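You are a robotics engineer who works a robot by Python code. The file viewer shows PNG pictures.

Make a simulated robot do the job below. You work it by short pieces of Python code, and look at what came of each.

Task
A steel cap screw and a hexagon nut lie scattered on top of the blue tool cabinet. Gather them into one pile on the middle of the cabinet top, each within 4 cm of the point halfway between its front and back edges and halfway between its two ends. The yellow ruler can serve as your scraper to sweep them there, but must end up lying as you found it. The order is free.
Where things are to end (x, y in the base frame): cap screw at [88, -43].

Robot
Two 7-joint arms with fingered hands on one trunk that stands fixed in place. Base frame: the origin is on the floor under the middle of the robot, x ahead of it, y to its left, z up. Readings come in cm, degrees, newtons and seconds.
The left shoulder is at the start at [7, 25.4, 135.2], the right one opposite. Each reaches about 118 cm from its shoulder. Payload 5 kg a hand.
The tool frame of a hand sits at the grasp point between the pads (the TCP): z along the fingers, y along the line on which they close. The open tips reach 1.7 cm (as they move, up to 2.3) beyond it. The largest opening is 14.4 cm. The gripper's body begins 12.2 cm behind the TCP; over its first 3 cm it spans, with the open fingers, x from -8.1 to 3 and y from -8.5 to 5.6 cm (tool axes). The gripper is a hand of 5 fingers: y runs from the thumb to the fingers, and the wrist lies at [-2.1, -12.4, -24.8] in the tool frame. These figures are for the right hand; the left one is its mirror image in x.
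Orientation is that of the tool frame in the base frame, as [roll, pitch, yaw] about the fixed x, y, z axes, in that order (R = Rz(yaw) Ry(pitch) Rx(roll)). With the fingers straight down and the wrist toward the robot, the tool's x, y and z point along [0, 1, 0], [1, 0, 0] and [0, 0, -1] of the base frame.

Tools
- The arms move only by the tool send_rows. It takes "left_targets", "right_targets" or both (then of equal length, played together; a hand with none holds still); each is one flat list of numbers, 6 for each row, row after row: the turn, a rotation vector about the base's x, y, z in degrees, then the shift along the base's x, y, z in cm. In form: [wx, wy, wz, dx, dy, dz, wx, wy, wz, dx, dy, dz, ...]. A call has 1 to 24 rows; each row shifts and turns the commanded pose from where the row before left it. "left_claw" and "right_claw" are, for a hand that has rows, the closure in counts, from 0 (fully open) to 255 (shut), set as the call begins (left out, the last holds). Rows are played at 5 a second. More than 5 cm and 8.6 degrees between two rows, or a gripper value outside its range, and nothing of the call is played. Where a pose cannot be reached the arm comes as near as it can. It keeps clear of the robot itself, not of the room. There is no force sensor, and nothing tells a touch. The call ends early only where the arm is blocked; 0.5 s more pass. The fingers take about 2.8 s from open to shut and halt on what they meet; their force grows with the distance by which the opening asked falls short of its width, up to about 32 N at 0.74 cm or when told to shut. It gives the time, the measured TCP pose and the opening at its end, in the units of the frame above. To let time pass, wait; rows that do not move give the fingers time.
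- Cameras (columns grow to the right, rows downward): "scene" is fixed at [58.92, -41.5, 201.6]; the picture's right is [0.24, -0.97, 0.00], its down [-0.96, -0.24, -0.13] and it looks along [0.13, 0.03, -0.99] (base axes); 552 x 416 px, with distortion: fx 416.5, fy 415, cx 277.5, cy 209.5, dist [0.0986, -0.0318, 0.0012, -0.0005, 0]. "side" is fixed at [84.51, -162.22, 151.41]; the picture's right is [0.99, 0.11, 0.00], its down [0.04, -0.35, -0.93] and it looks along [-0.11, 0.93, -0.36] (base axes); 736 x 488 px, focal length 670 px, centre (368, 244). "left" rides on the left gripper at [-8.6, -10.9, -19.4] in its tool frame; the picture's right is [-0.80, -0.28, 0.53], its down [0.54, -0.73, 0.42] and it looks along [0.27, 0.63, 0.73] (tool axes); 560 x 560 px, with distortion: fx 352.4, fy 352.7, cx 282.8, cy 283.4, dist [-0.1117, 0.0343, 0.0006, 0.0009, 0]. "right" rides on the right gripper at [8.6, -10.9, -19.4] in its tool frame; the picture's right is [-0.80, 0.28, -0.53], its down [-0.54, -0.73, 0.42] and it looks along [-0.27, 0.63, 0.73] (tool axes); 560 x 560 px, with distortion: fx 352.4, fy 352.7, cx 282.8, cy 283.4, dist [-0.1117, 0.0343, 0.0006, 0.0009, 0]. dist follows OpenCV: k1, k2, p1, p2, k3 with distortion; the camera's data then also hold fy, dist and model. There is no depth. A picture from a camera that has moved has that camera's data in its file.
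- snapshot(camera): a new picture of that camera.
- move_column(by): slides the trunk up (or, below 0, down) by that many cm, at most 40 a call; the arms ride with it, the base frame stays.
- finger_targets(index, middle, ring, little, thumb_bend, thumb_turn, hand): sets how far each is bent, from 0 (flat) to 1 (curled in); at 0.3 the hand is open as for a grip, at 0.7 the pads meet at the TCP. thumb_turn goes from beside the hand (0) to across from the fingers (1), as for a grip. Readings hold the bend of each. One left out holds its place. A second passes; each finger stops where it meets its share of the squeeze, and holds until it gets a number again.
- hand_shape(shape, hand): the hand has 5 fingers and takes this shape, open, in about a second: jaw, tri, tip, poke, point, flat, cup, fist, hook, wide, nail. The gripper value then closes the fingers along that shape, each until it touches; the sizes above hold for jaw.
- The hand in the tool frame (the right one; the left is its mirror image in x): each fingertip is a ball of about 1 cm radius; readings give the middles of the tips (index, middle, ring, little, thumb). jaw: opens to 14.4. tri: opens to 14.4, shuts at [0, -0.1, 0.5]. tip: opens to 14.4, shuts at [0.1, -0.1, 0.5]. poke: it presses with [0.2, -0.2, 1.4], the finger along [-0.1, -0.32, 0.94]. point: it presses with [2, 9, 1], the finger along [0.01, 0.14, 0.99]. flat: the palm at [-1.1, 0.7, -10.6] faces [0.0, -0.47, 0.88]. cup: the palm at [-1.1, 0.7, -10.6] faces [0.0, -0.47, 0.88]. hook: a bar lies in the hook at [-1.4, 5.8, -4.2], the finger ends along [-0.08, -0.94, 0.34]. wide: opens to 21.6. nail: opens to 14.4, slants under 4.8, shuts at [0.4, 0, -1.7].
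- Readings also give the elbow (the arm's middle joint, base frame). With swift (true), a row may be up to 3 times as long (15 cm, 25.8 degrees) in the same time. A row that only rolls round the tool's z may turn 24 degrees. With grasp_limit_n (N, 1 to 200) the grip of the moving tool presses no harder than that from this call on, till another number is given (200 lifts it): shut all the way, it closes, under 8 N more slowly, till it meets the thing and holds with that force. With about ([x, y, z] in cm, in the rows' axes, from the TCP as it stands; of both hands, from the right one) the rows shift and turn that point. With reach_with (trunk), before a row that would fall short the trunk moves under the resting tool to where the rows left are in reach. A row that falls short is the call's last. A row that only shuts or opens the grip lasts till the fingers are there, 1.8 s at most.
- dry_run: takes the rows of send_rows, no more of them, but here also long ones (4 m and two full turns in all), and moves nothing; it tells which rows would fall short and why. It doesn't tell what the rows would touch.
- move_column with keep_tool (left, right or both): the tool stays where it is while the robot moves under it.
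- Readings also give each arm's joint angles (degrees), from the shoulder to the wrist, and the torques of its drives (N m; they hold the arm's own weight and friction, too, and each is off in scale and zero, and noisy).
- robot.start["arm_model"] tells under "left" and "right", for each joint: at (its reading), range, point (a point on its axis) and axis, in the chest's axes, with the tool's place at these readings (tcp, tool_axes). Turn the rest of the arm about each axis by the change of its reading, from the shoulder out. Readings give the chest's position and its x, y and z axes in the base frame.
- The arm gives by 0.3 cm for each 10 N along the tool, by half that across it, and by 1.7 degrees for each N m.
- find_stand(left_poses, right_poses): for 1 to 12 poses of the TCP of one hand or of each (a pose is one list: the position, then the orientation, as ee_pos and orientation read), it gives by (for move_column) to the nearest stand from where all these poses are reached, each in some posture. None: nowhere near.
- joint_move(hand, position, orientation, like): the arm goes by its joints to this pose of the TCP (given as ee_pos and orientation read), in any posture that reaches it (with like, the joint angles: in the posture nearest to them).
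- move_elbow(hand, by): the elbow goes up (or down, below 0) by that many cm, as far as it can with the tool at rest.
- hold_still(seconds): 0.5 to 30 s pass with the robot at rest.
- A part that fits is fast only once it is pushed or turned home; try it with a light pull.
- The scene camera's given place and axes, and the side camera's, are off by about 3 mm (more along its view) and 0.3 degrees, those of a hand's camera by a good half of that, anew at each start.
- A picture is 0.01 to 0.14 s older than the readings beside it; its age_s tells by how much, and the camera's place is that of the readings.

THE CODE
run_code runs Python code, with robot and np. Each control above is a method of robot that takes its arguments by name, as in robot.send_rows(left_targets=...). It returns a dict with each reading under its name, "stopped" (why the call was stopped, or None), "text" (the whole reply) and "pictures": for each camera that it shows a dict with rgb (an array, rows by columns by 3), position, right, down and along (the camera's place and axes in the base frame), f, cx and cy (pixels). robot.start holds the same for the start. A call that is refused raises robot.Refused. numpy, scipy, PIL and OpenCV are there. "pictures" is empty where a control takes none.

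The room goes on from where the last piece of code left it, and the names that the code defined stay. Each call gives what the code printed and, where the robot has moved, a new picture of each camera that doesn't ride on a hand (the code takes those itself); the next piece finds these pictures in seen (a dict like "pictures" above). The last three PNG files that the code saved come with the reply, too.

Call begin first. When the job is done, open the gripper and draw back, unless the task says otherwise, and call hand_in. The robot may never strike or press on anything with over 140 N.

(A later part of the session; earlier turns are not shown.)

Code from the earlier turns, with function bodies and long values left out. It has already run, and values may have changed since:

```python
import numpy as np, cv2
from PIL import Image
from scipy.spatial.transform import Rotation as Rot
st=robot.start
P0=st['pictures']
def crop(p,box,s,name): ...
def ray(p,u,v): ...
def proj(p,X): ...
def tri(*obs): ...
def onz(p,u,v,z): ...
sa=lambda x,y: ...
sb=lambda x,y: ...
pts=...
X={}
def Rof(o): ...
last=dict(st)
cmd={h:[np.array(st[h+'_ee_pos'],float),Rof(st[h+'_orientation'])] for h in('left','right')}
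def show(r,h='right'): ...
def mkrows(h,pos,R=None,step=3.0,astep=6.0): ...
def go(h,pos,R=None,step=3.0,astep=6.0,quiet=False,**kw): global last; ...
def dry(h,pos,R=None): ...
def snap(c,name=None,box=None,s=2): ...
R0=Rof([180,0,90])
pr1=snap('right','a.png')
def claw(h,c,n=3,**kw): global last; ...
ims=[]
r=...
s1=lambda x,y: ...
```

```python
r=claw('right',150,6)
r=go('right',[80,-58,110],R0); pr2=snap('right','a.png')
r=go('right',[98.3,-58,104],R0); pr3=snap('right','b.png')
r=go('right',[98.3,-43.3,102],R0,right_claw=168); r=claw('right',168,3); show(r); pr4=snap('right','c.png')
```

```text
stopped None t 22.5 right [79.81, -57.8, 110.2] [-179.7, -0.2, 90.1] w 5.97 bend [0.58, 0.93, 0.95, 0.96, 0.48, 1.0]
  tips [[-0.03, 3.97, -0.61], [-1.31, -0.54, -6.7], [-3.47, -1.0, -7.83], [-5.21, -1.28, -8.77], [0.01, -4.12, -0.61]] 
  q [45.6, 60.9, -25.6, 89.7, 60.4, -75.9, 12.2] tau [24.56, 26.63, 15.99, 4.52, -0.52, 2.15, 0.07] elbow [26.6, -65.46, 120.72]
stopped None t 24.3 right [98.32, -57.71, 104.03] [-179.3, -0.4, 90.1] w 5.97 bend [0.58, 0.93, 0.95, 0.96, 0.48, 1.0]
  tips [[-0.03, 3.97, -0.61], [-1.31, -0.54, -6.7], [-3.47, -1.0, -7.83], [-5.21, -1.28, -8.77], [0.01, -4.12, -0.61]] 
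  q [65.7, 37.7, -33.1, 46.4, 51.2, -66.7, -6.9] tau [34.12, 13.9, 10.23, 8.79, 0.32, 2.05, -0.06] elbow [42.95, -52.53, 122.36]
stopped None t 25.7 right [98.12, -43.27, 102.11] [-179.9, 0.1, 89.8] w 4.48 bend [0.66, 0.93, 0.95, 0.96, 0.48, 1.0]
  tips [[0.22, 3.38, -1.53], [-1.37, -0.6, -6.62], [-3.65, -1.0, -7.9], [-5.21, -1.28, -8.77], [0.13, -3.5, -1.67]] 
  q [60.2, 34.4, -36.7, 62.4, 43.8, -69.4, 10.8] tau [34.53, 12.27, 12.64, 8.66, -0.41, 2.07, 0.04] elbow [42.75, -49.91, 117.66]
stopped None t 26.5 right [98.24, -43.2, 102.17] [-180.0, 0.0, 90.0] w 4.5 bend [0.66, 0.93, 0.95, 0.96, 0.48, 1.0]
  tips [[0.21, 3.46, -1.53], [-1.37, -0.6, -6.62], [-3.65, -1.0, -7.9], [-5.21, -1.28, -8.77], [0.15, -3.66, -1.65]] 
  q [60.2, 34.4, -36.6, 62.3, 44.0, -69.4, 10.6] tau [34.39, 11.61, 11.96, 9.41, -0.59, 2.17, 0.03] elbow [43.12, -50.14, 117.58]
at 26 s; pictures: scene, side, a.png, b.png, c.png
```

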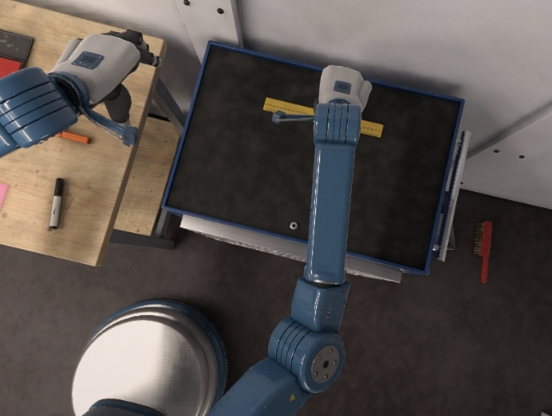

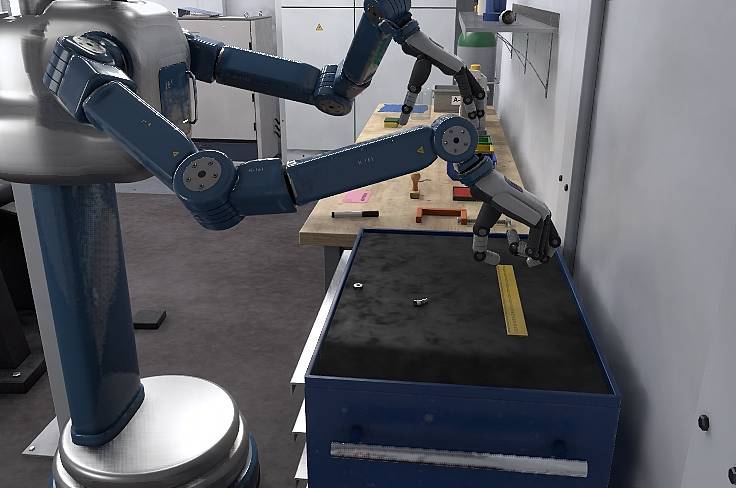

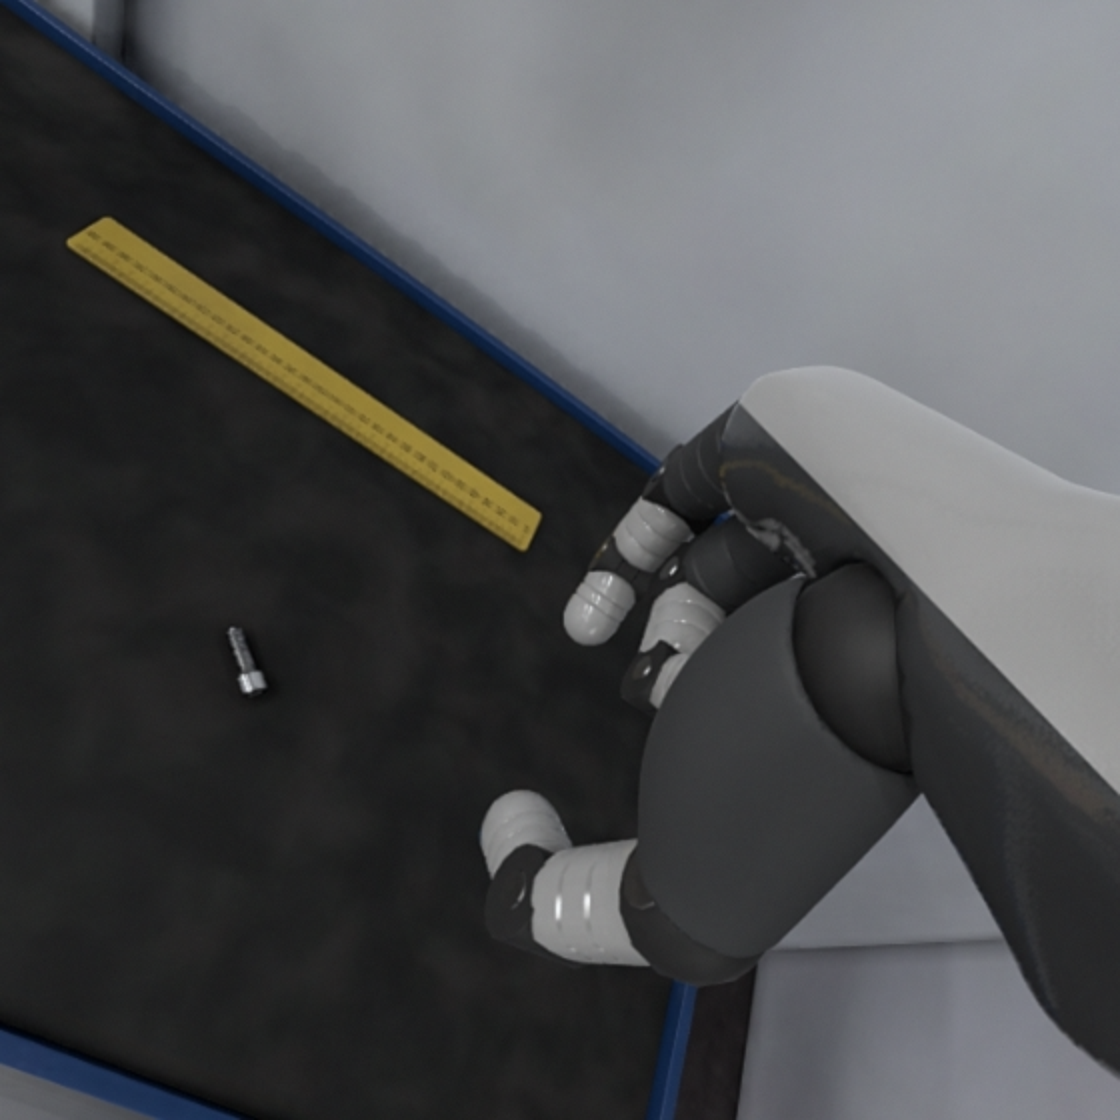

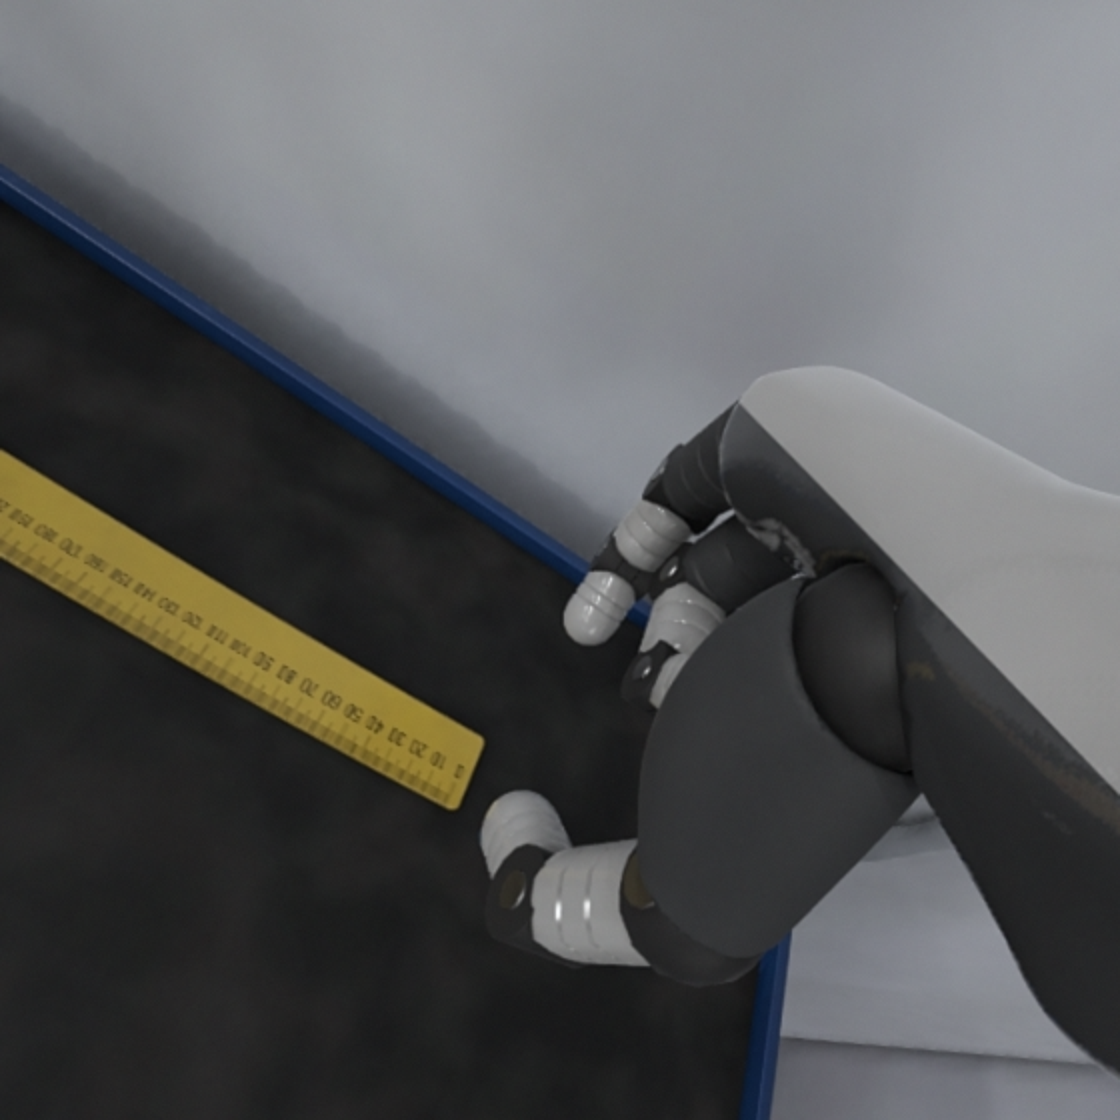

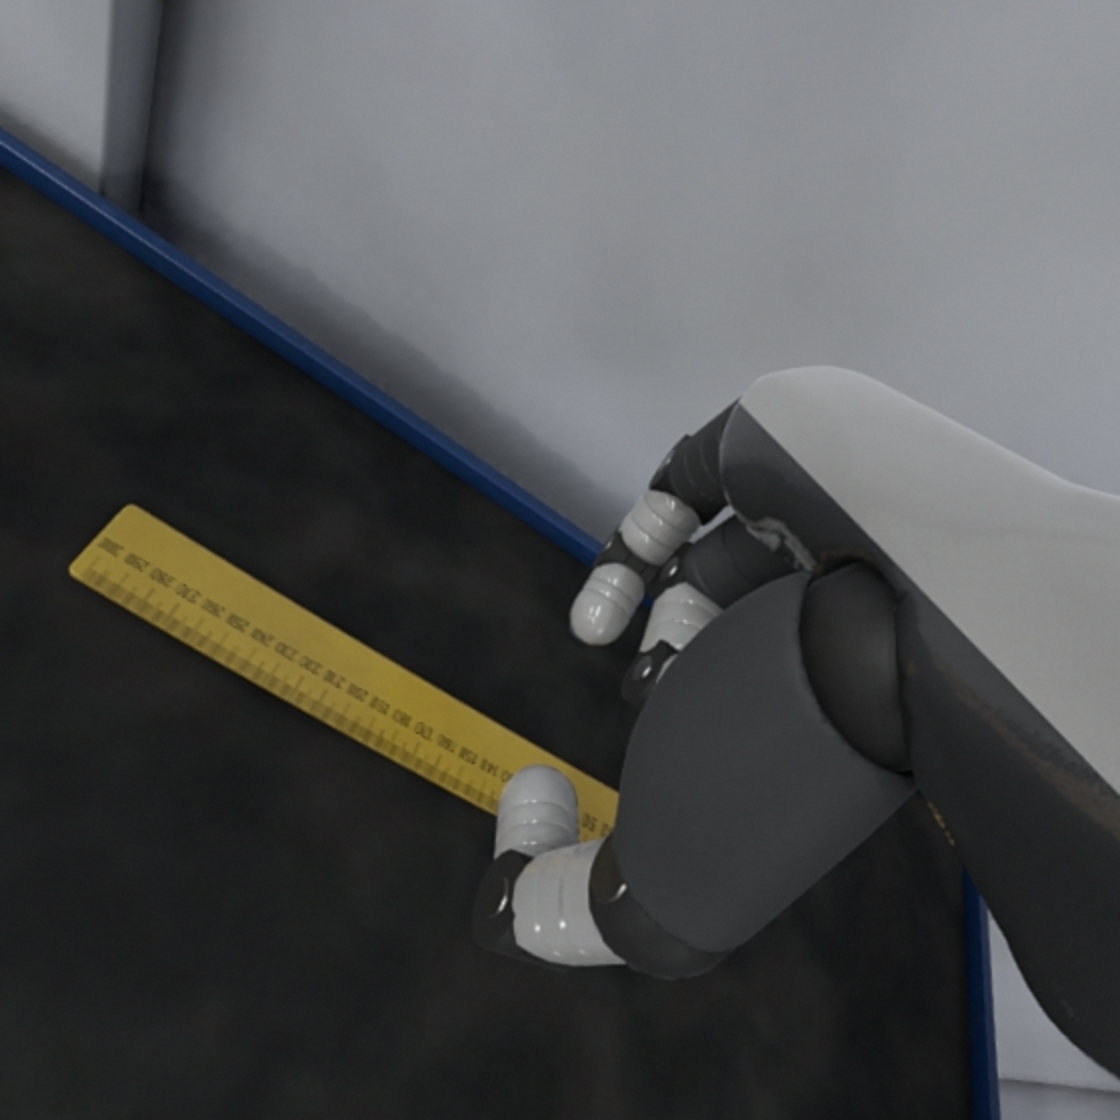

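```python
H=lambda p,x,y:(p,x/2-.5,y/2-.5)
o={'r1':[H(pr1,253,307),H(pr2,65,242),H(pr4,66,571)],
'r2':[H(pr1,281,282),H(pr2,106,215),H(pr4,130,502)],
'r3':[H(pr2,544,515),H(pr3,487,739)],
'r4':[H(pr2,525,552),H(pr3,457,812)],
'head':[H(pr1,432,661),H(pr2,252,683)],'tip':[H(pr1,412,620),H(pr2,234,629)]}
for k,v in o.items():
    print(k,tri(*v),tri(*v,sb(*pts[k][1])))
    print('   ',[onz(*a,96.3) for a in v])
```

```text
r1 (array([ 96.3 , -27.21,  96.32]), [0.14, 0.06, 0.12]) (array([ 96.43, -27.15,  96.19]), [0.12, 0.09, 0.16, 0.12])
    [array([ 96.4 , -27.06,  96.3 ]), array([ 96.24, -27.23,  96.3 ]), array([ 96.33, -27.33,  96.3 ])]
r2 (array([ 99.57, -27.23,  96.52]), [0.14, 0.13, 0.13]) (array([ 99.83, -27.11,  96.27]), [0.13, 0.17, 0.18, 0.15])
    [array([ 99.94, -27.01,  96.3 ]), array([ 99.6 , -27.11,  96.3 ]), array([ 99.73, -27.29,  96.3 ])]
r3 (array([ 99.97, -58.53,  96.1 ]), [0.07, 0.07]) (array([ 99.96, -58.5 ,  96.2 ]), [0.09, 0.07, 0.08])
    [array([ 99.76, -58.41,  96.3 ]), array([ 99.9 , -58.54,  96.3 ])]
r4 (array([ 96.54, -58.48,  96.04]), [0.13, 0.13]) (array([ 96.5 , -58.44,  96.16]), [0.14, 0.13, 0.06])
    [array([ 96.27, -58.28,  96.3 ]), array([ 96.48, -58.53,  96.3 ])]
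head (array([ 80.53, -48.91,  96.94]), [0.09, 0.09]) (array([ 80.55, -48.92,  96.87]), [0.1, 0.08, 0.02])
    [array([ 80.95, -48.99,  96.3 ]), array([ 80.68, -48.96,  96.3 ])]
tip (array([ 82.62, -46.83,  96.16]), [0.08, 0.08]) (array([ 82.49, -46.82,  96.45]), [0.08, 0.1, 0.03])
    [array([ 82.61, -46.77,  96.3 ]), array([ 82.49, -46.89,  96.3 ])]
at 26 s; pictures: none, as the robot has not moved
```

```python
RULER0=dict(c=np.array([98.15,-42.85,96.2]))
r=go('right',[98.2,-43.2,97.0],R0,step=1.0,right_claw=166); r=claw('right',166,3); show(r)
p=snap('right','a.png',(140,220,420,500),4)
print(proj(p,[[98.15,-42.85,96.2]]))
snap('side','b.png',(440,220,600,350),7);
```

```text
stopped None t 28.1 right [98.08, -42.94, 97.08] [-179.9, 0.0, 90.0] w 4.96 bend [0.64, 0.93, 0.95, 0.96, 0.46, 1.0]
  tips [[0.23, 3.62, -1.42], [-1.37, -0.6, -6.62], [-3.65, -1.0, -7.9], [-5.21, -1.28, -8.77], [0.24, -3.72, -1.59]] 
  q [57.1, 33.6, -36.6, 60.9, 43.0, -65.6, 10.4] tau [34.49, 12.48, 11.83, 9.96, -0.28, 2.07, 0.0] elbow [42.25, -49.28, 115.53]
stopped None t 28.7 right [98.09, -42.95, 97.12] [-180.0, 0.0, 90.0] w 4.96 bend [0.64, 0.93, 0.95, 0.96, 0.46, 1.0]
  tips [[0.23, 3.62, -1.42], [-1.37, -0.6, -6.62], [-3.65, -1.0, -7.9], [-5.21, -1.28, -8.77], [0.24, -3.72, -1.59]] 
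  q [57.1, 33.6, -36.6, 60.9, 43.0, -65.6, 10.5] tau [34.11, 12.61, 11.71, 9.91, -0.51, 1.98, 0.12] elbow [42.17, -49.61, 115.59]
[[265.71 360.43]]
at 29 s; pictures: scene, side, a.png, b.png
```

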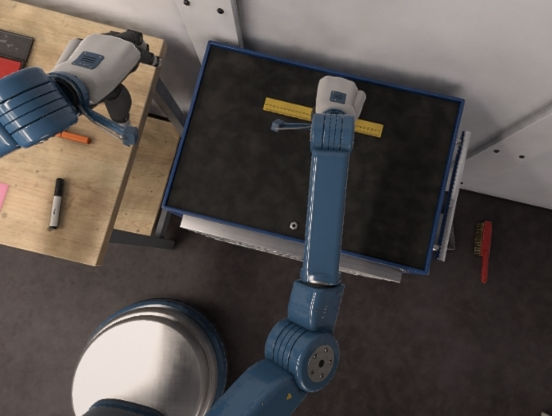

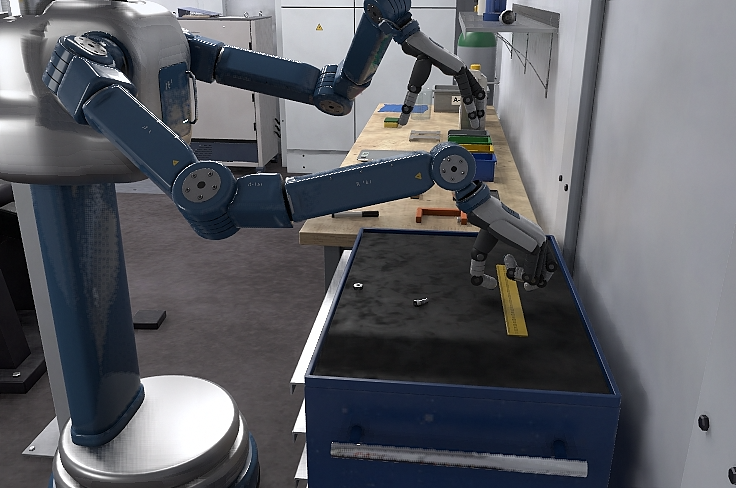

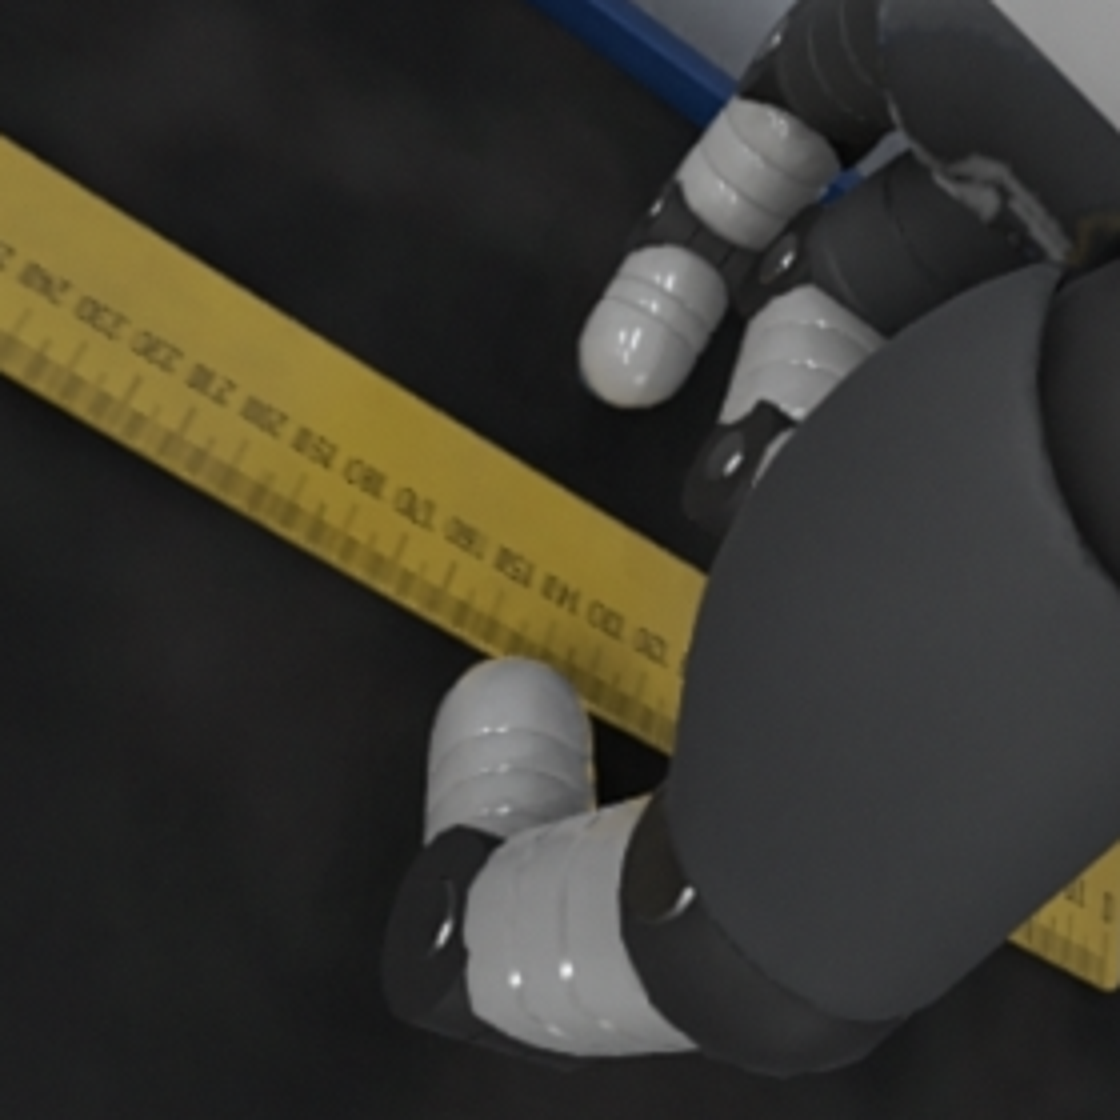

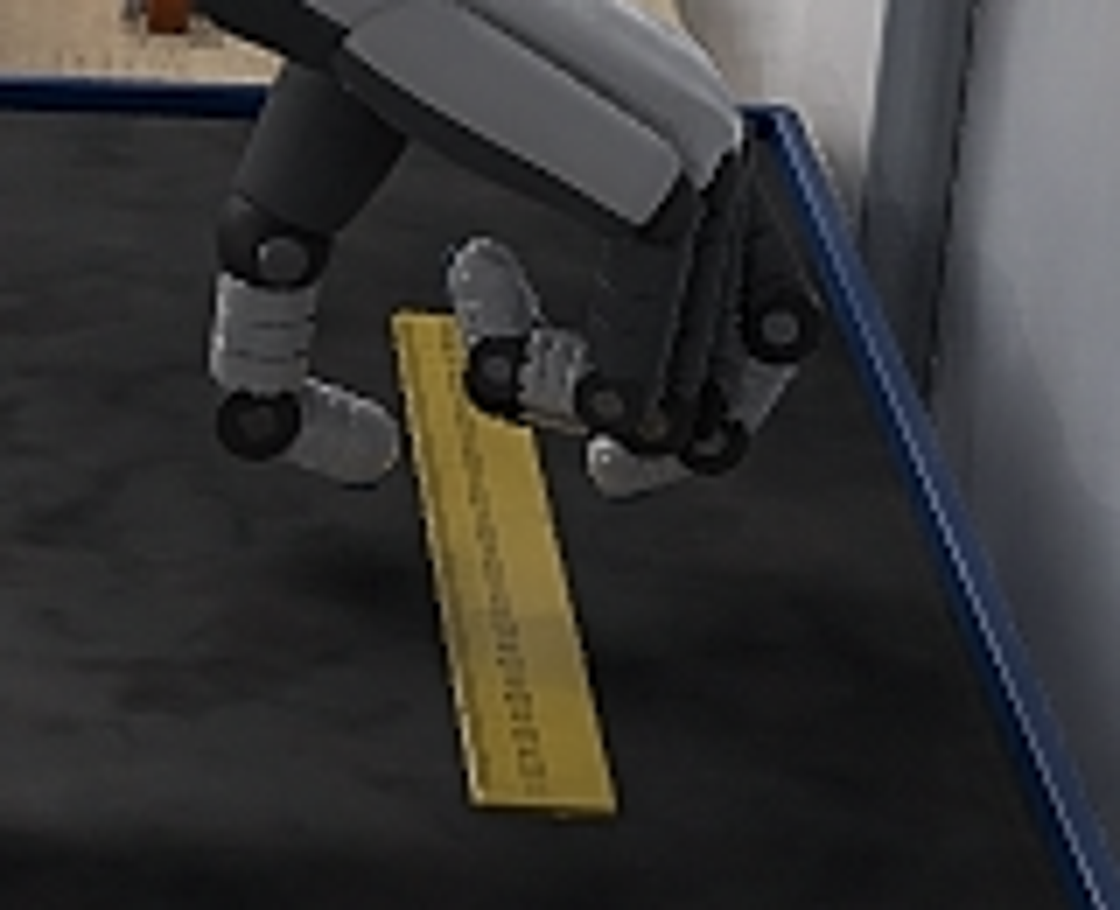

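```python
def brief(r,h='right'):
    print(r['stopped'],r[h+'_ee_pos'],r[h+'_orientation'],'w',r[h+'_grip_width'],r[h+'_fingertips'][0],r[h+'_fingertips'][4],r[h+'_joint torques'])
r=claw('right',171,4);brief(r)
for z in (96.4,96.0,95.7,95.45,95.2):
    r=go('right',[98.25,-43.35,z],R0,step=.5,quiet=True);r=claw('right',171,1);print(z,end=' ');brief(r)
p=snap('right','a.png',(140,220,420,500),4)
snap('side','b.png',(440,220,600,350),7);
```

```text
None [98.09, -42.94, 97.12] [-180.0, 0.0, 90.0] w 4.46 [0.23, 3.42, -1.55] [0.22, -3.51, -1.68] [33.37, 12.2, 12.28, 9.23, -0.47, 2.02, 0.07]
96.4 None [98.12, -43.13, 96.66] [-180.0, 0.0, 90.0] w 4.46 [0.23, 3.42, -1.55] [0.22, -3.51, -1.68] [33.42, 13.29, 11.64, 9.76, -0.65, 2.25, 0.03]
96.0 None [98.07, -43.11, 96.22] [-180.0, 0.0, 90.0] w 4.46 [0.23, 3.42, -1.55] [0.22, -3.51, -1.68] [33.02, 12.31, 10.95, 9.66, -0.41, 2.12, -0.03]
95.7 None [98.16, -43.19, 95.8] [-180.0, 0.0, 90.0] w 4.46 [0.23, 3.42, -1.55] [0.22, -3.51, -1.68] [33.85, 11.7, 10.89, 9.23, -0.49, 2.12, 0.12]
95.45 None [98.15, -43.21, 95.58] [-180.0, 0.0, 90.0] w 4.46 [0.23, 3.42, -1.55] [0.22, -3.51, -1.68] [34.54, 13.1, 11.65, 9.7, -0.5, 2.17, 0.01]
95.2 None [98.19, -43.2, 95.41] [179.9, -0.1, 90.0] w 4.51 [0.23, 3.42, -1.55] [0.22, -3.51, -1.68] [32.1, 12.38, 10.61, 9.08, -0.22, 1.77, -0.08]
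at 34 s; pictures: scene, side, a.png, b.png
```

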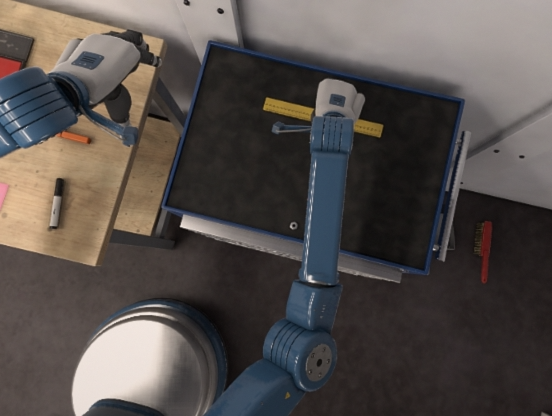

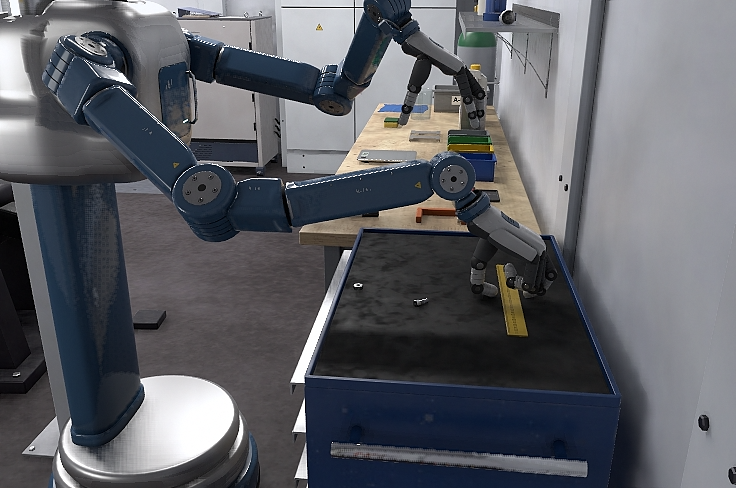

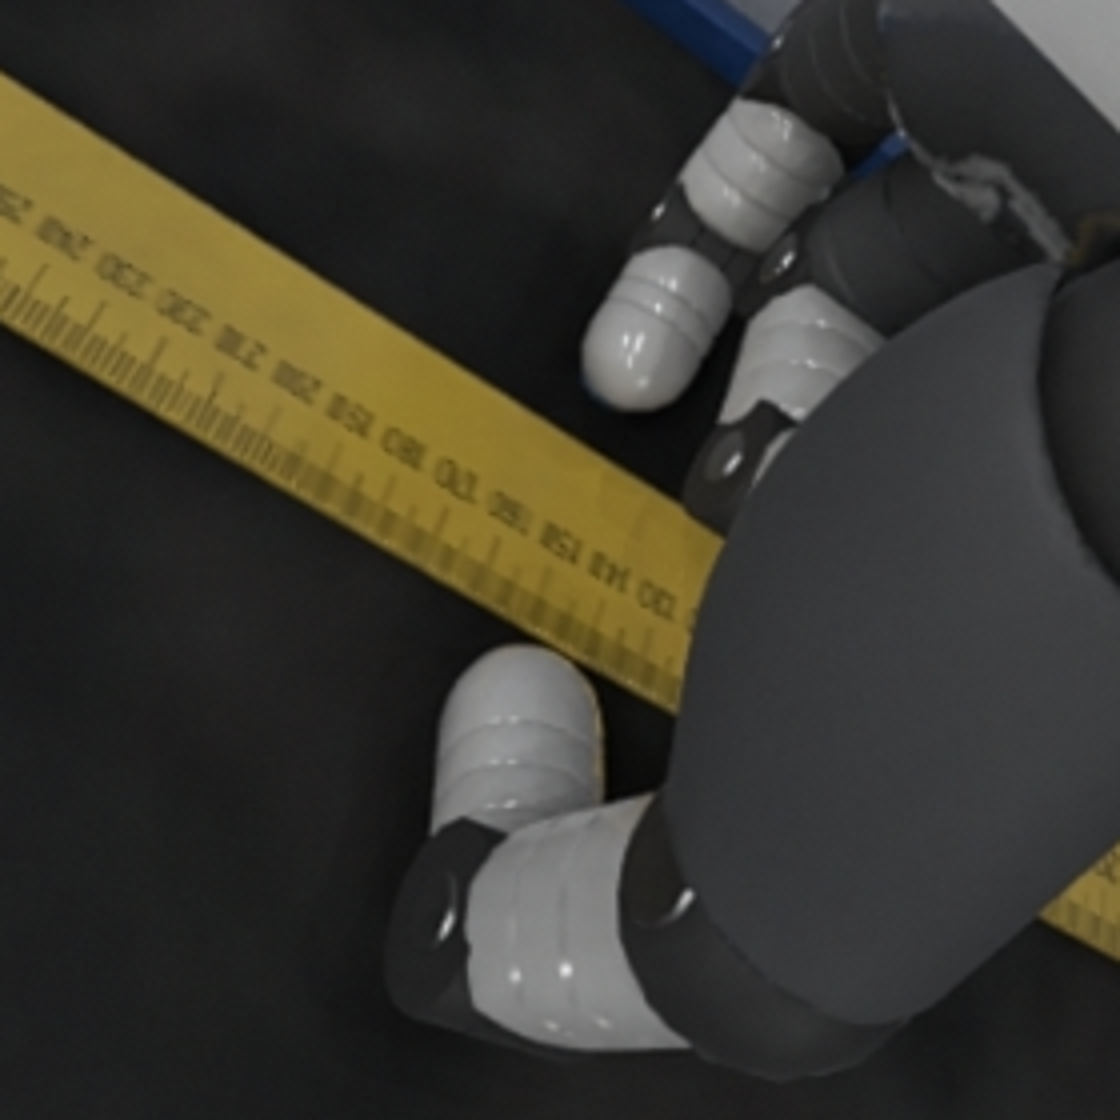

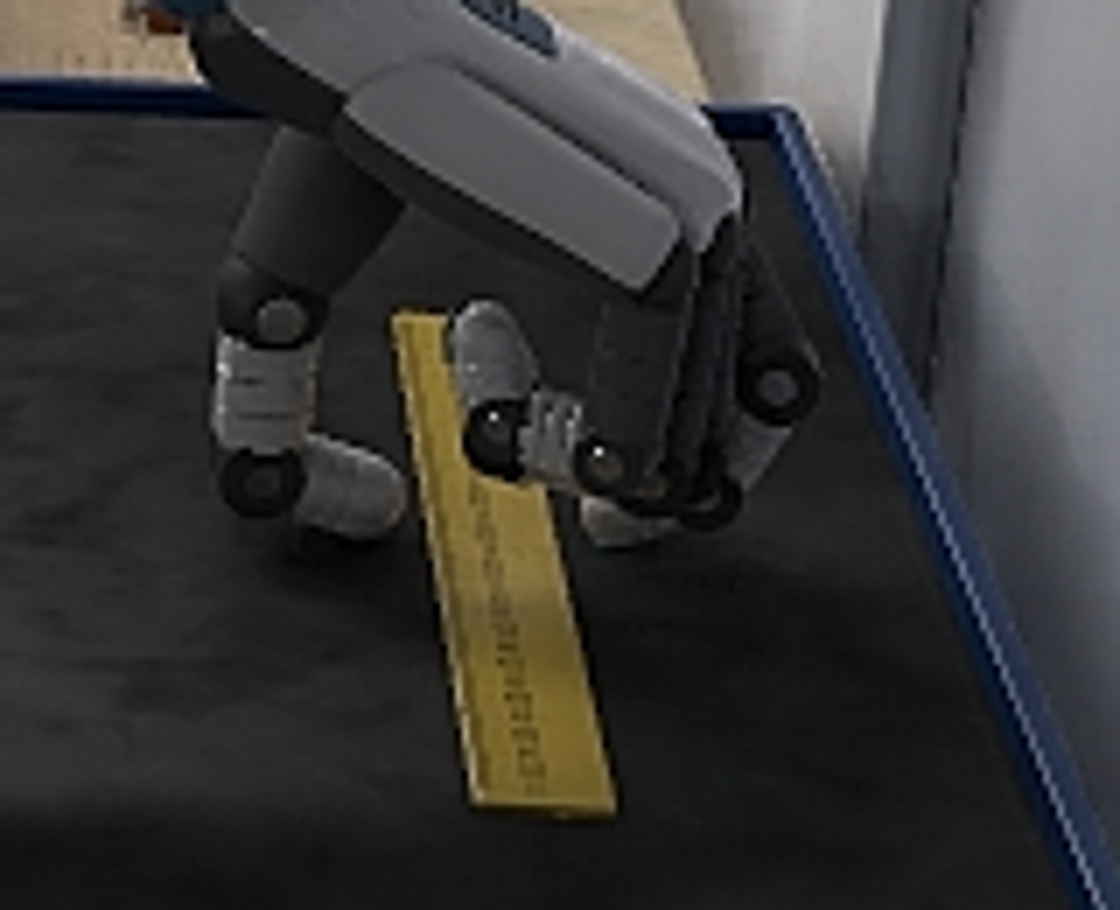

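```python
r=go('right',[98.25,-43.35,94.95],R0,step=.5,quiet=True);r=claw('right',171,1);brief(r)
r=claw('right',255,10,grasp_limit_n=6);brief(r);print(r['text'])
p=snap('right','a.png',(140,220,420,500),4)
snap('side','b.png',(440,220,600,350),7);
```

```text
None [98.19, -43.19, 95.39] [179.6, -0.2, 89.9] w 4.52 [0.23, 3.42, -1.55] [0.22, -3.51, -1.68] [30.0, 10.55, 9.41, 8.04, -0.08, 1.17, -0.25]
None [98.17, -43.23, 95.27] [179.8, -0.2, 90.0] w 2.85 [0.36, 2.3, -1.71] [0.32, -2.53, -1.78] [30.06, 11.23, 9.55, 8.29, -0.13, 1.25, -0.06]
time: 37.3
left_ee_pos: [83.13, -7.41, 123.21]
left_orientation: [-179.8, -0.2, 90.0]
left_grip_width: 14.35
left_shape: jaw
left_bend: [0.3, 0.3, 0.3, 0.3, 0.3, 0.97]
left_fingertips: [[-0.94, 7.99, 0.5], [1.58, 8.17, 0.57], [3.88, 8.37, 0.11], [6.04, 8.03, -2.65], [0.02, -8.4, 0.36]]
left_joint angles: [74.7, 5.4, -50.6, 85.4, 32.4, -105.3, 51.9]
left_joint torques: [55.42, 0.78, 13.82, 8.02, -1.51, 1.93, 0.01]
left_elbow: [52.98, 27.07, 125.02]
right_ee_pos: [98.17, -43.23, 95.27]
right_orientation: [179.8, -0.2, 90.0]
right_grip_width: 2.85
right_shape: nail
right_bend: [0.72, 1.0, 1.0, 1.0, 0.48, 1.0]
right_fingertips: [[0.36, 2.3, -1.71], [-1.13, -0.55, -8.22], [-3.55, -0.81, -9.27], [-5.27, -0.77, -10.0], [0.32, -2.53, -1.78]]
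right_joint angles: [56.2, 33.2, -36.5, 59.7, 42.8, -63.6, 9.9]
right_joint torques: [30.06, 11.23, 9.55, 8.29, -0.13, 1.25, -0.06]
right_elbow: [42.14, -49.03, 115.25]
right joints allow a turn about the tool's z of: [90.0, -40.0]
trunk travel left (down, up): [-45.0, 49.0]
chest position: [0.88, -0.25, 135.24]
chest axes: [[1.0, 0.0, -0.0067], [0.0, 1.0, 0.0018], [0.0067, -0.0018, 1.0]]
at 37 s; pictures: scene, side, a.png, b.png
```

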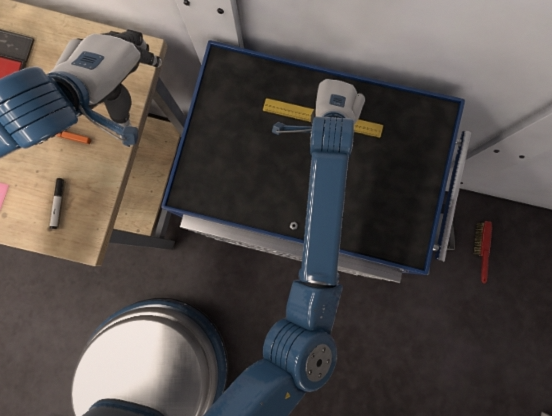

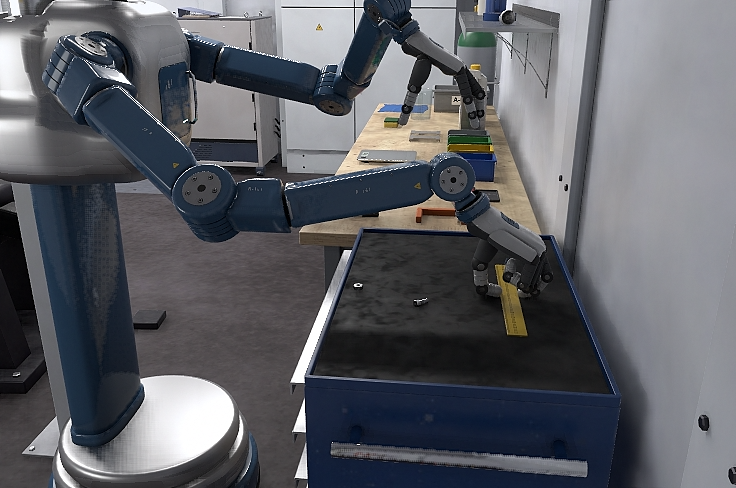

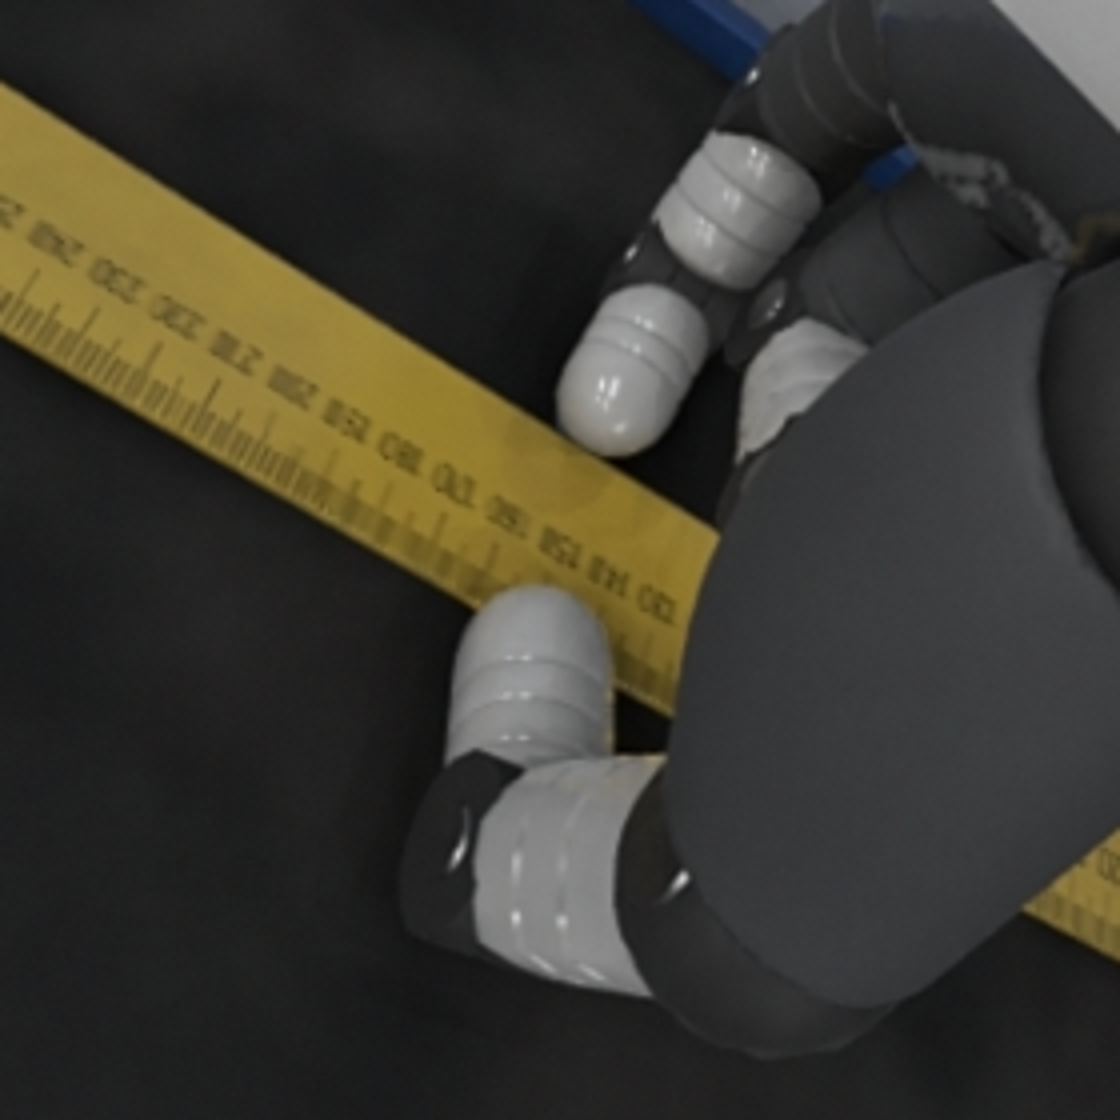

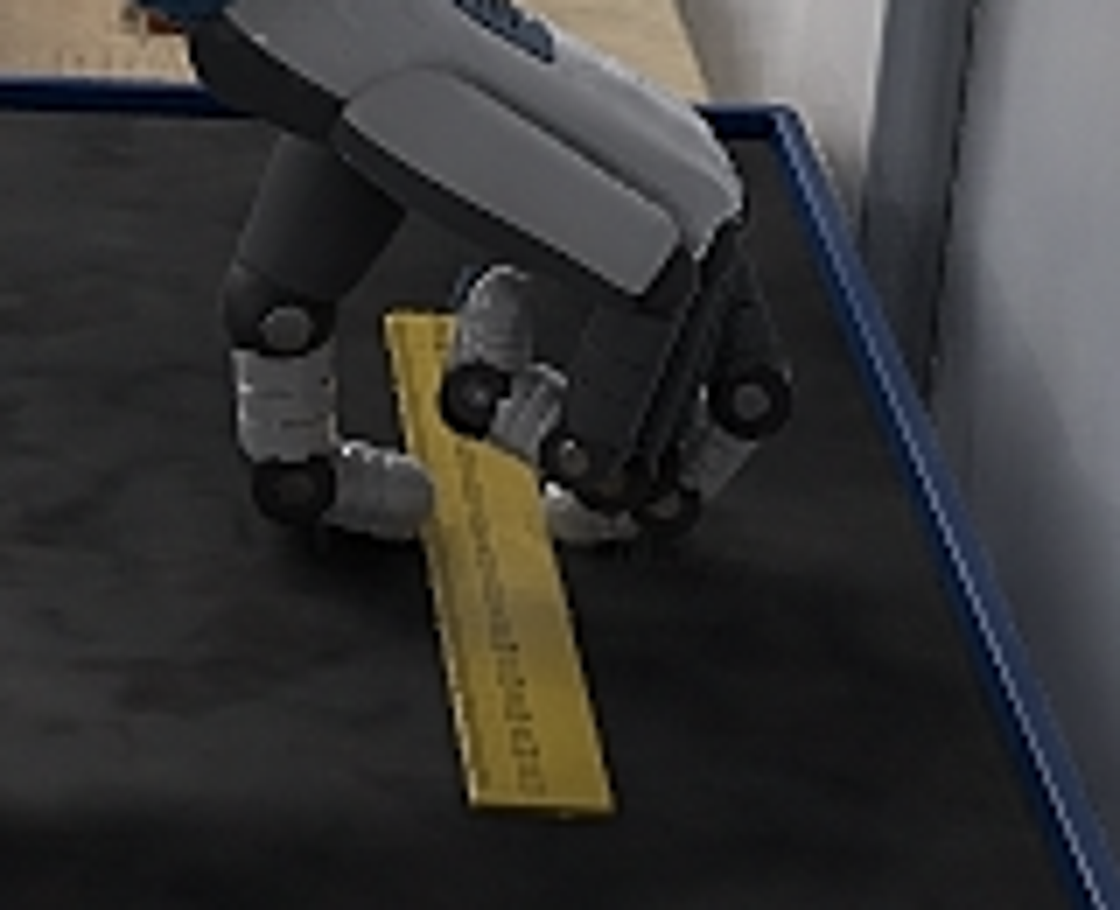

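```python
r=go('right',[98.25,-43.35,97.0],R0,step=.4,quiet=True);r=claw('right',255,2);brief(r)
p=snap('right','a.png')
snap('side','b.png',(440,220,600,350),7);
```

```text
None [97.95, -43.14, 97.09] [-179.9, -0.1, 90.0] w 2.74 [0.37, 2.26, -1.6] [0.32, -2.53, -1.78] [33.83, 12.16, 11.32, 9.02, -0.53, 2.19, 0.06]
at 39 s; pictures: scene, side, a.png, b.png
```

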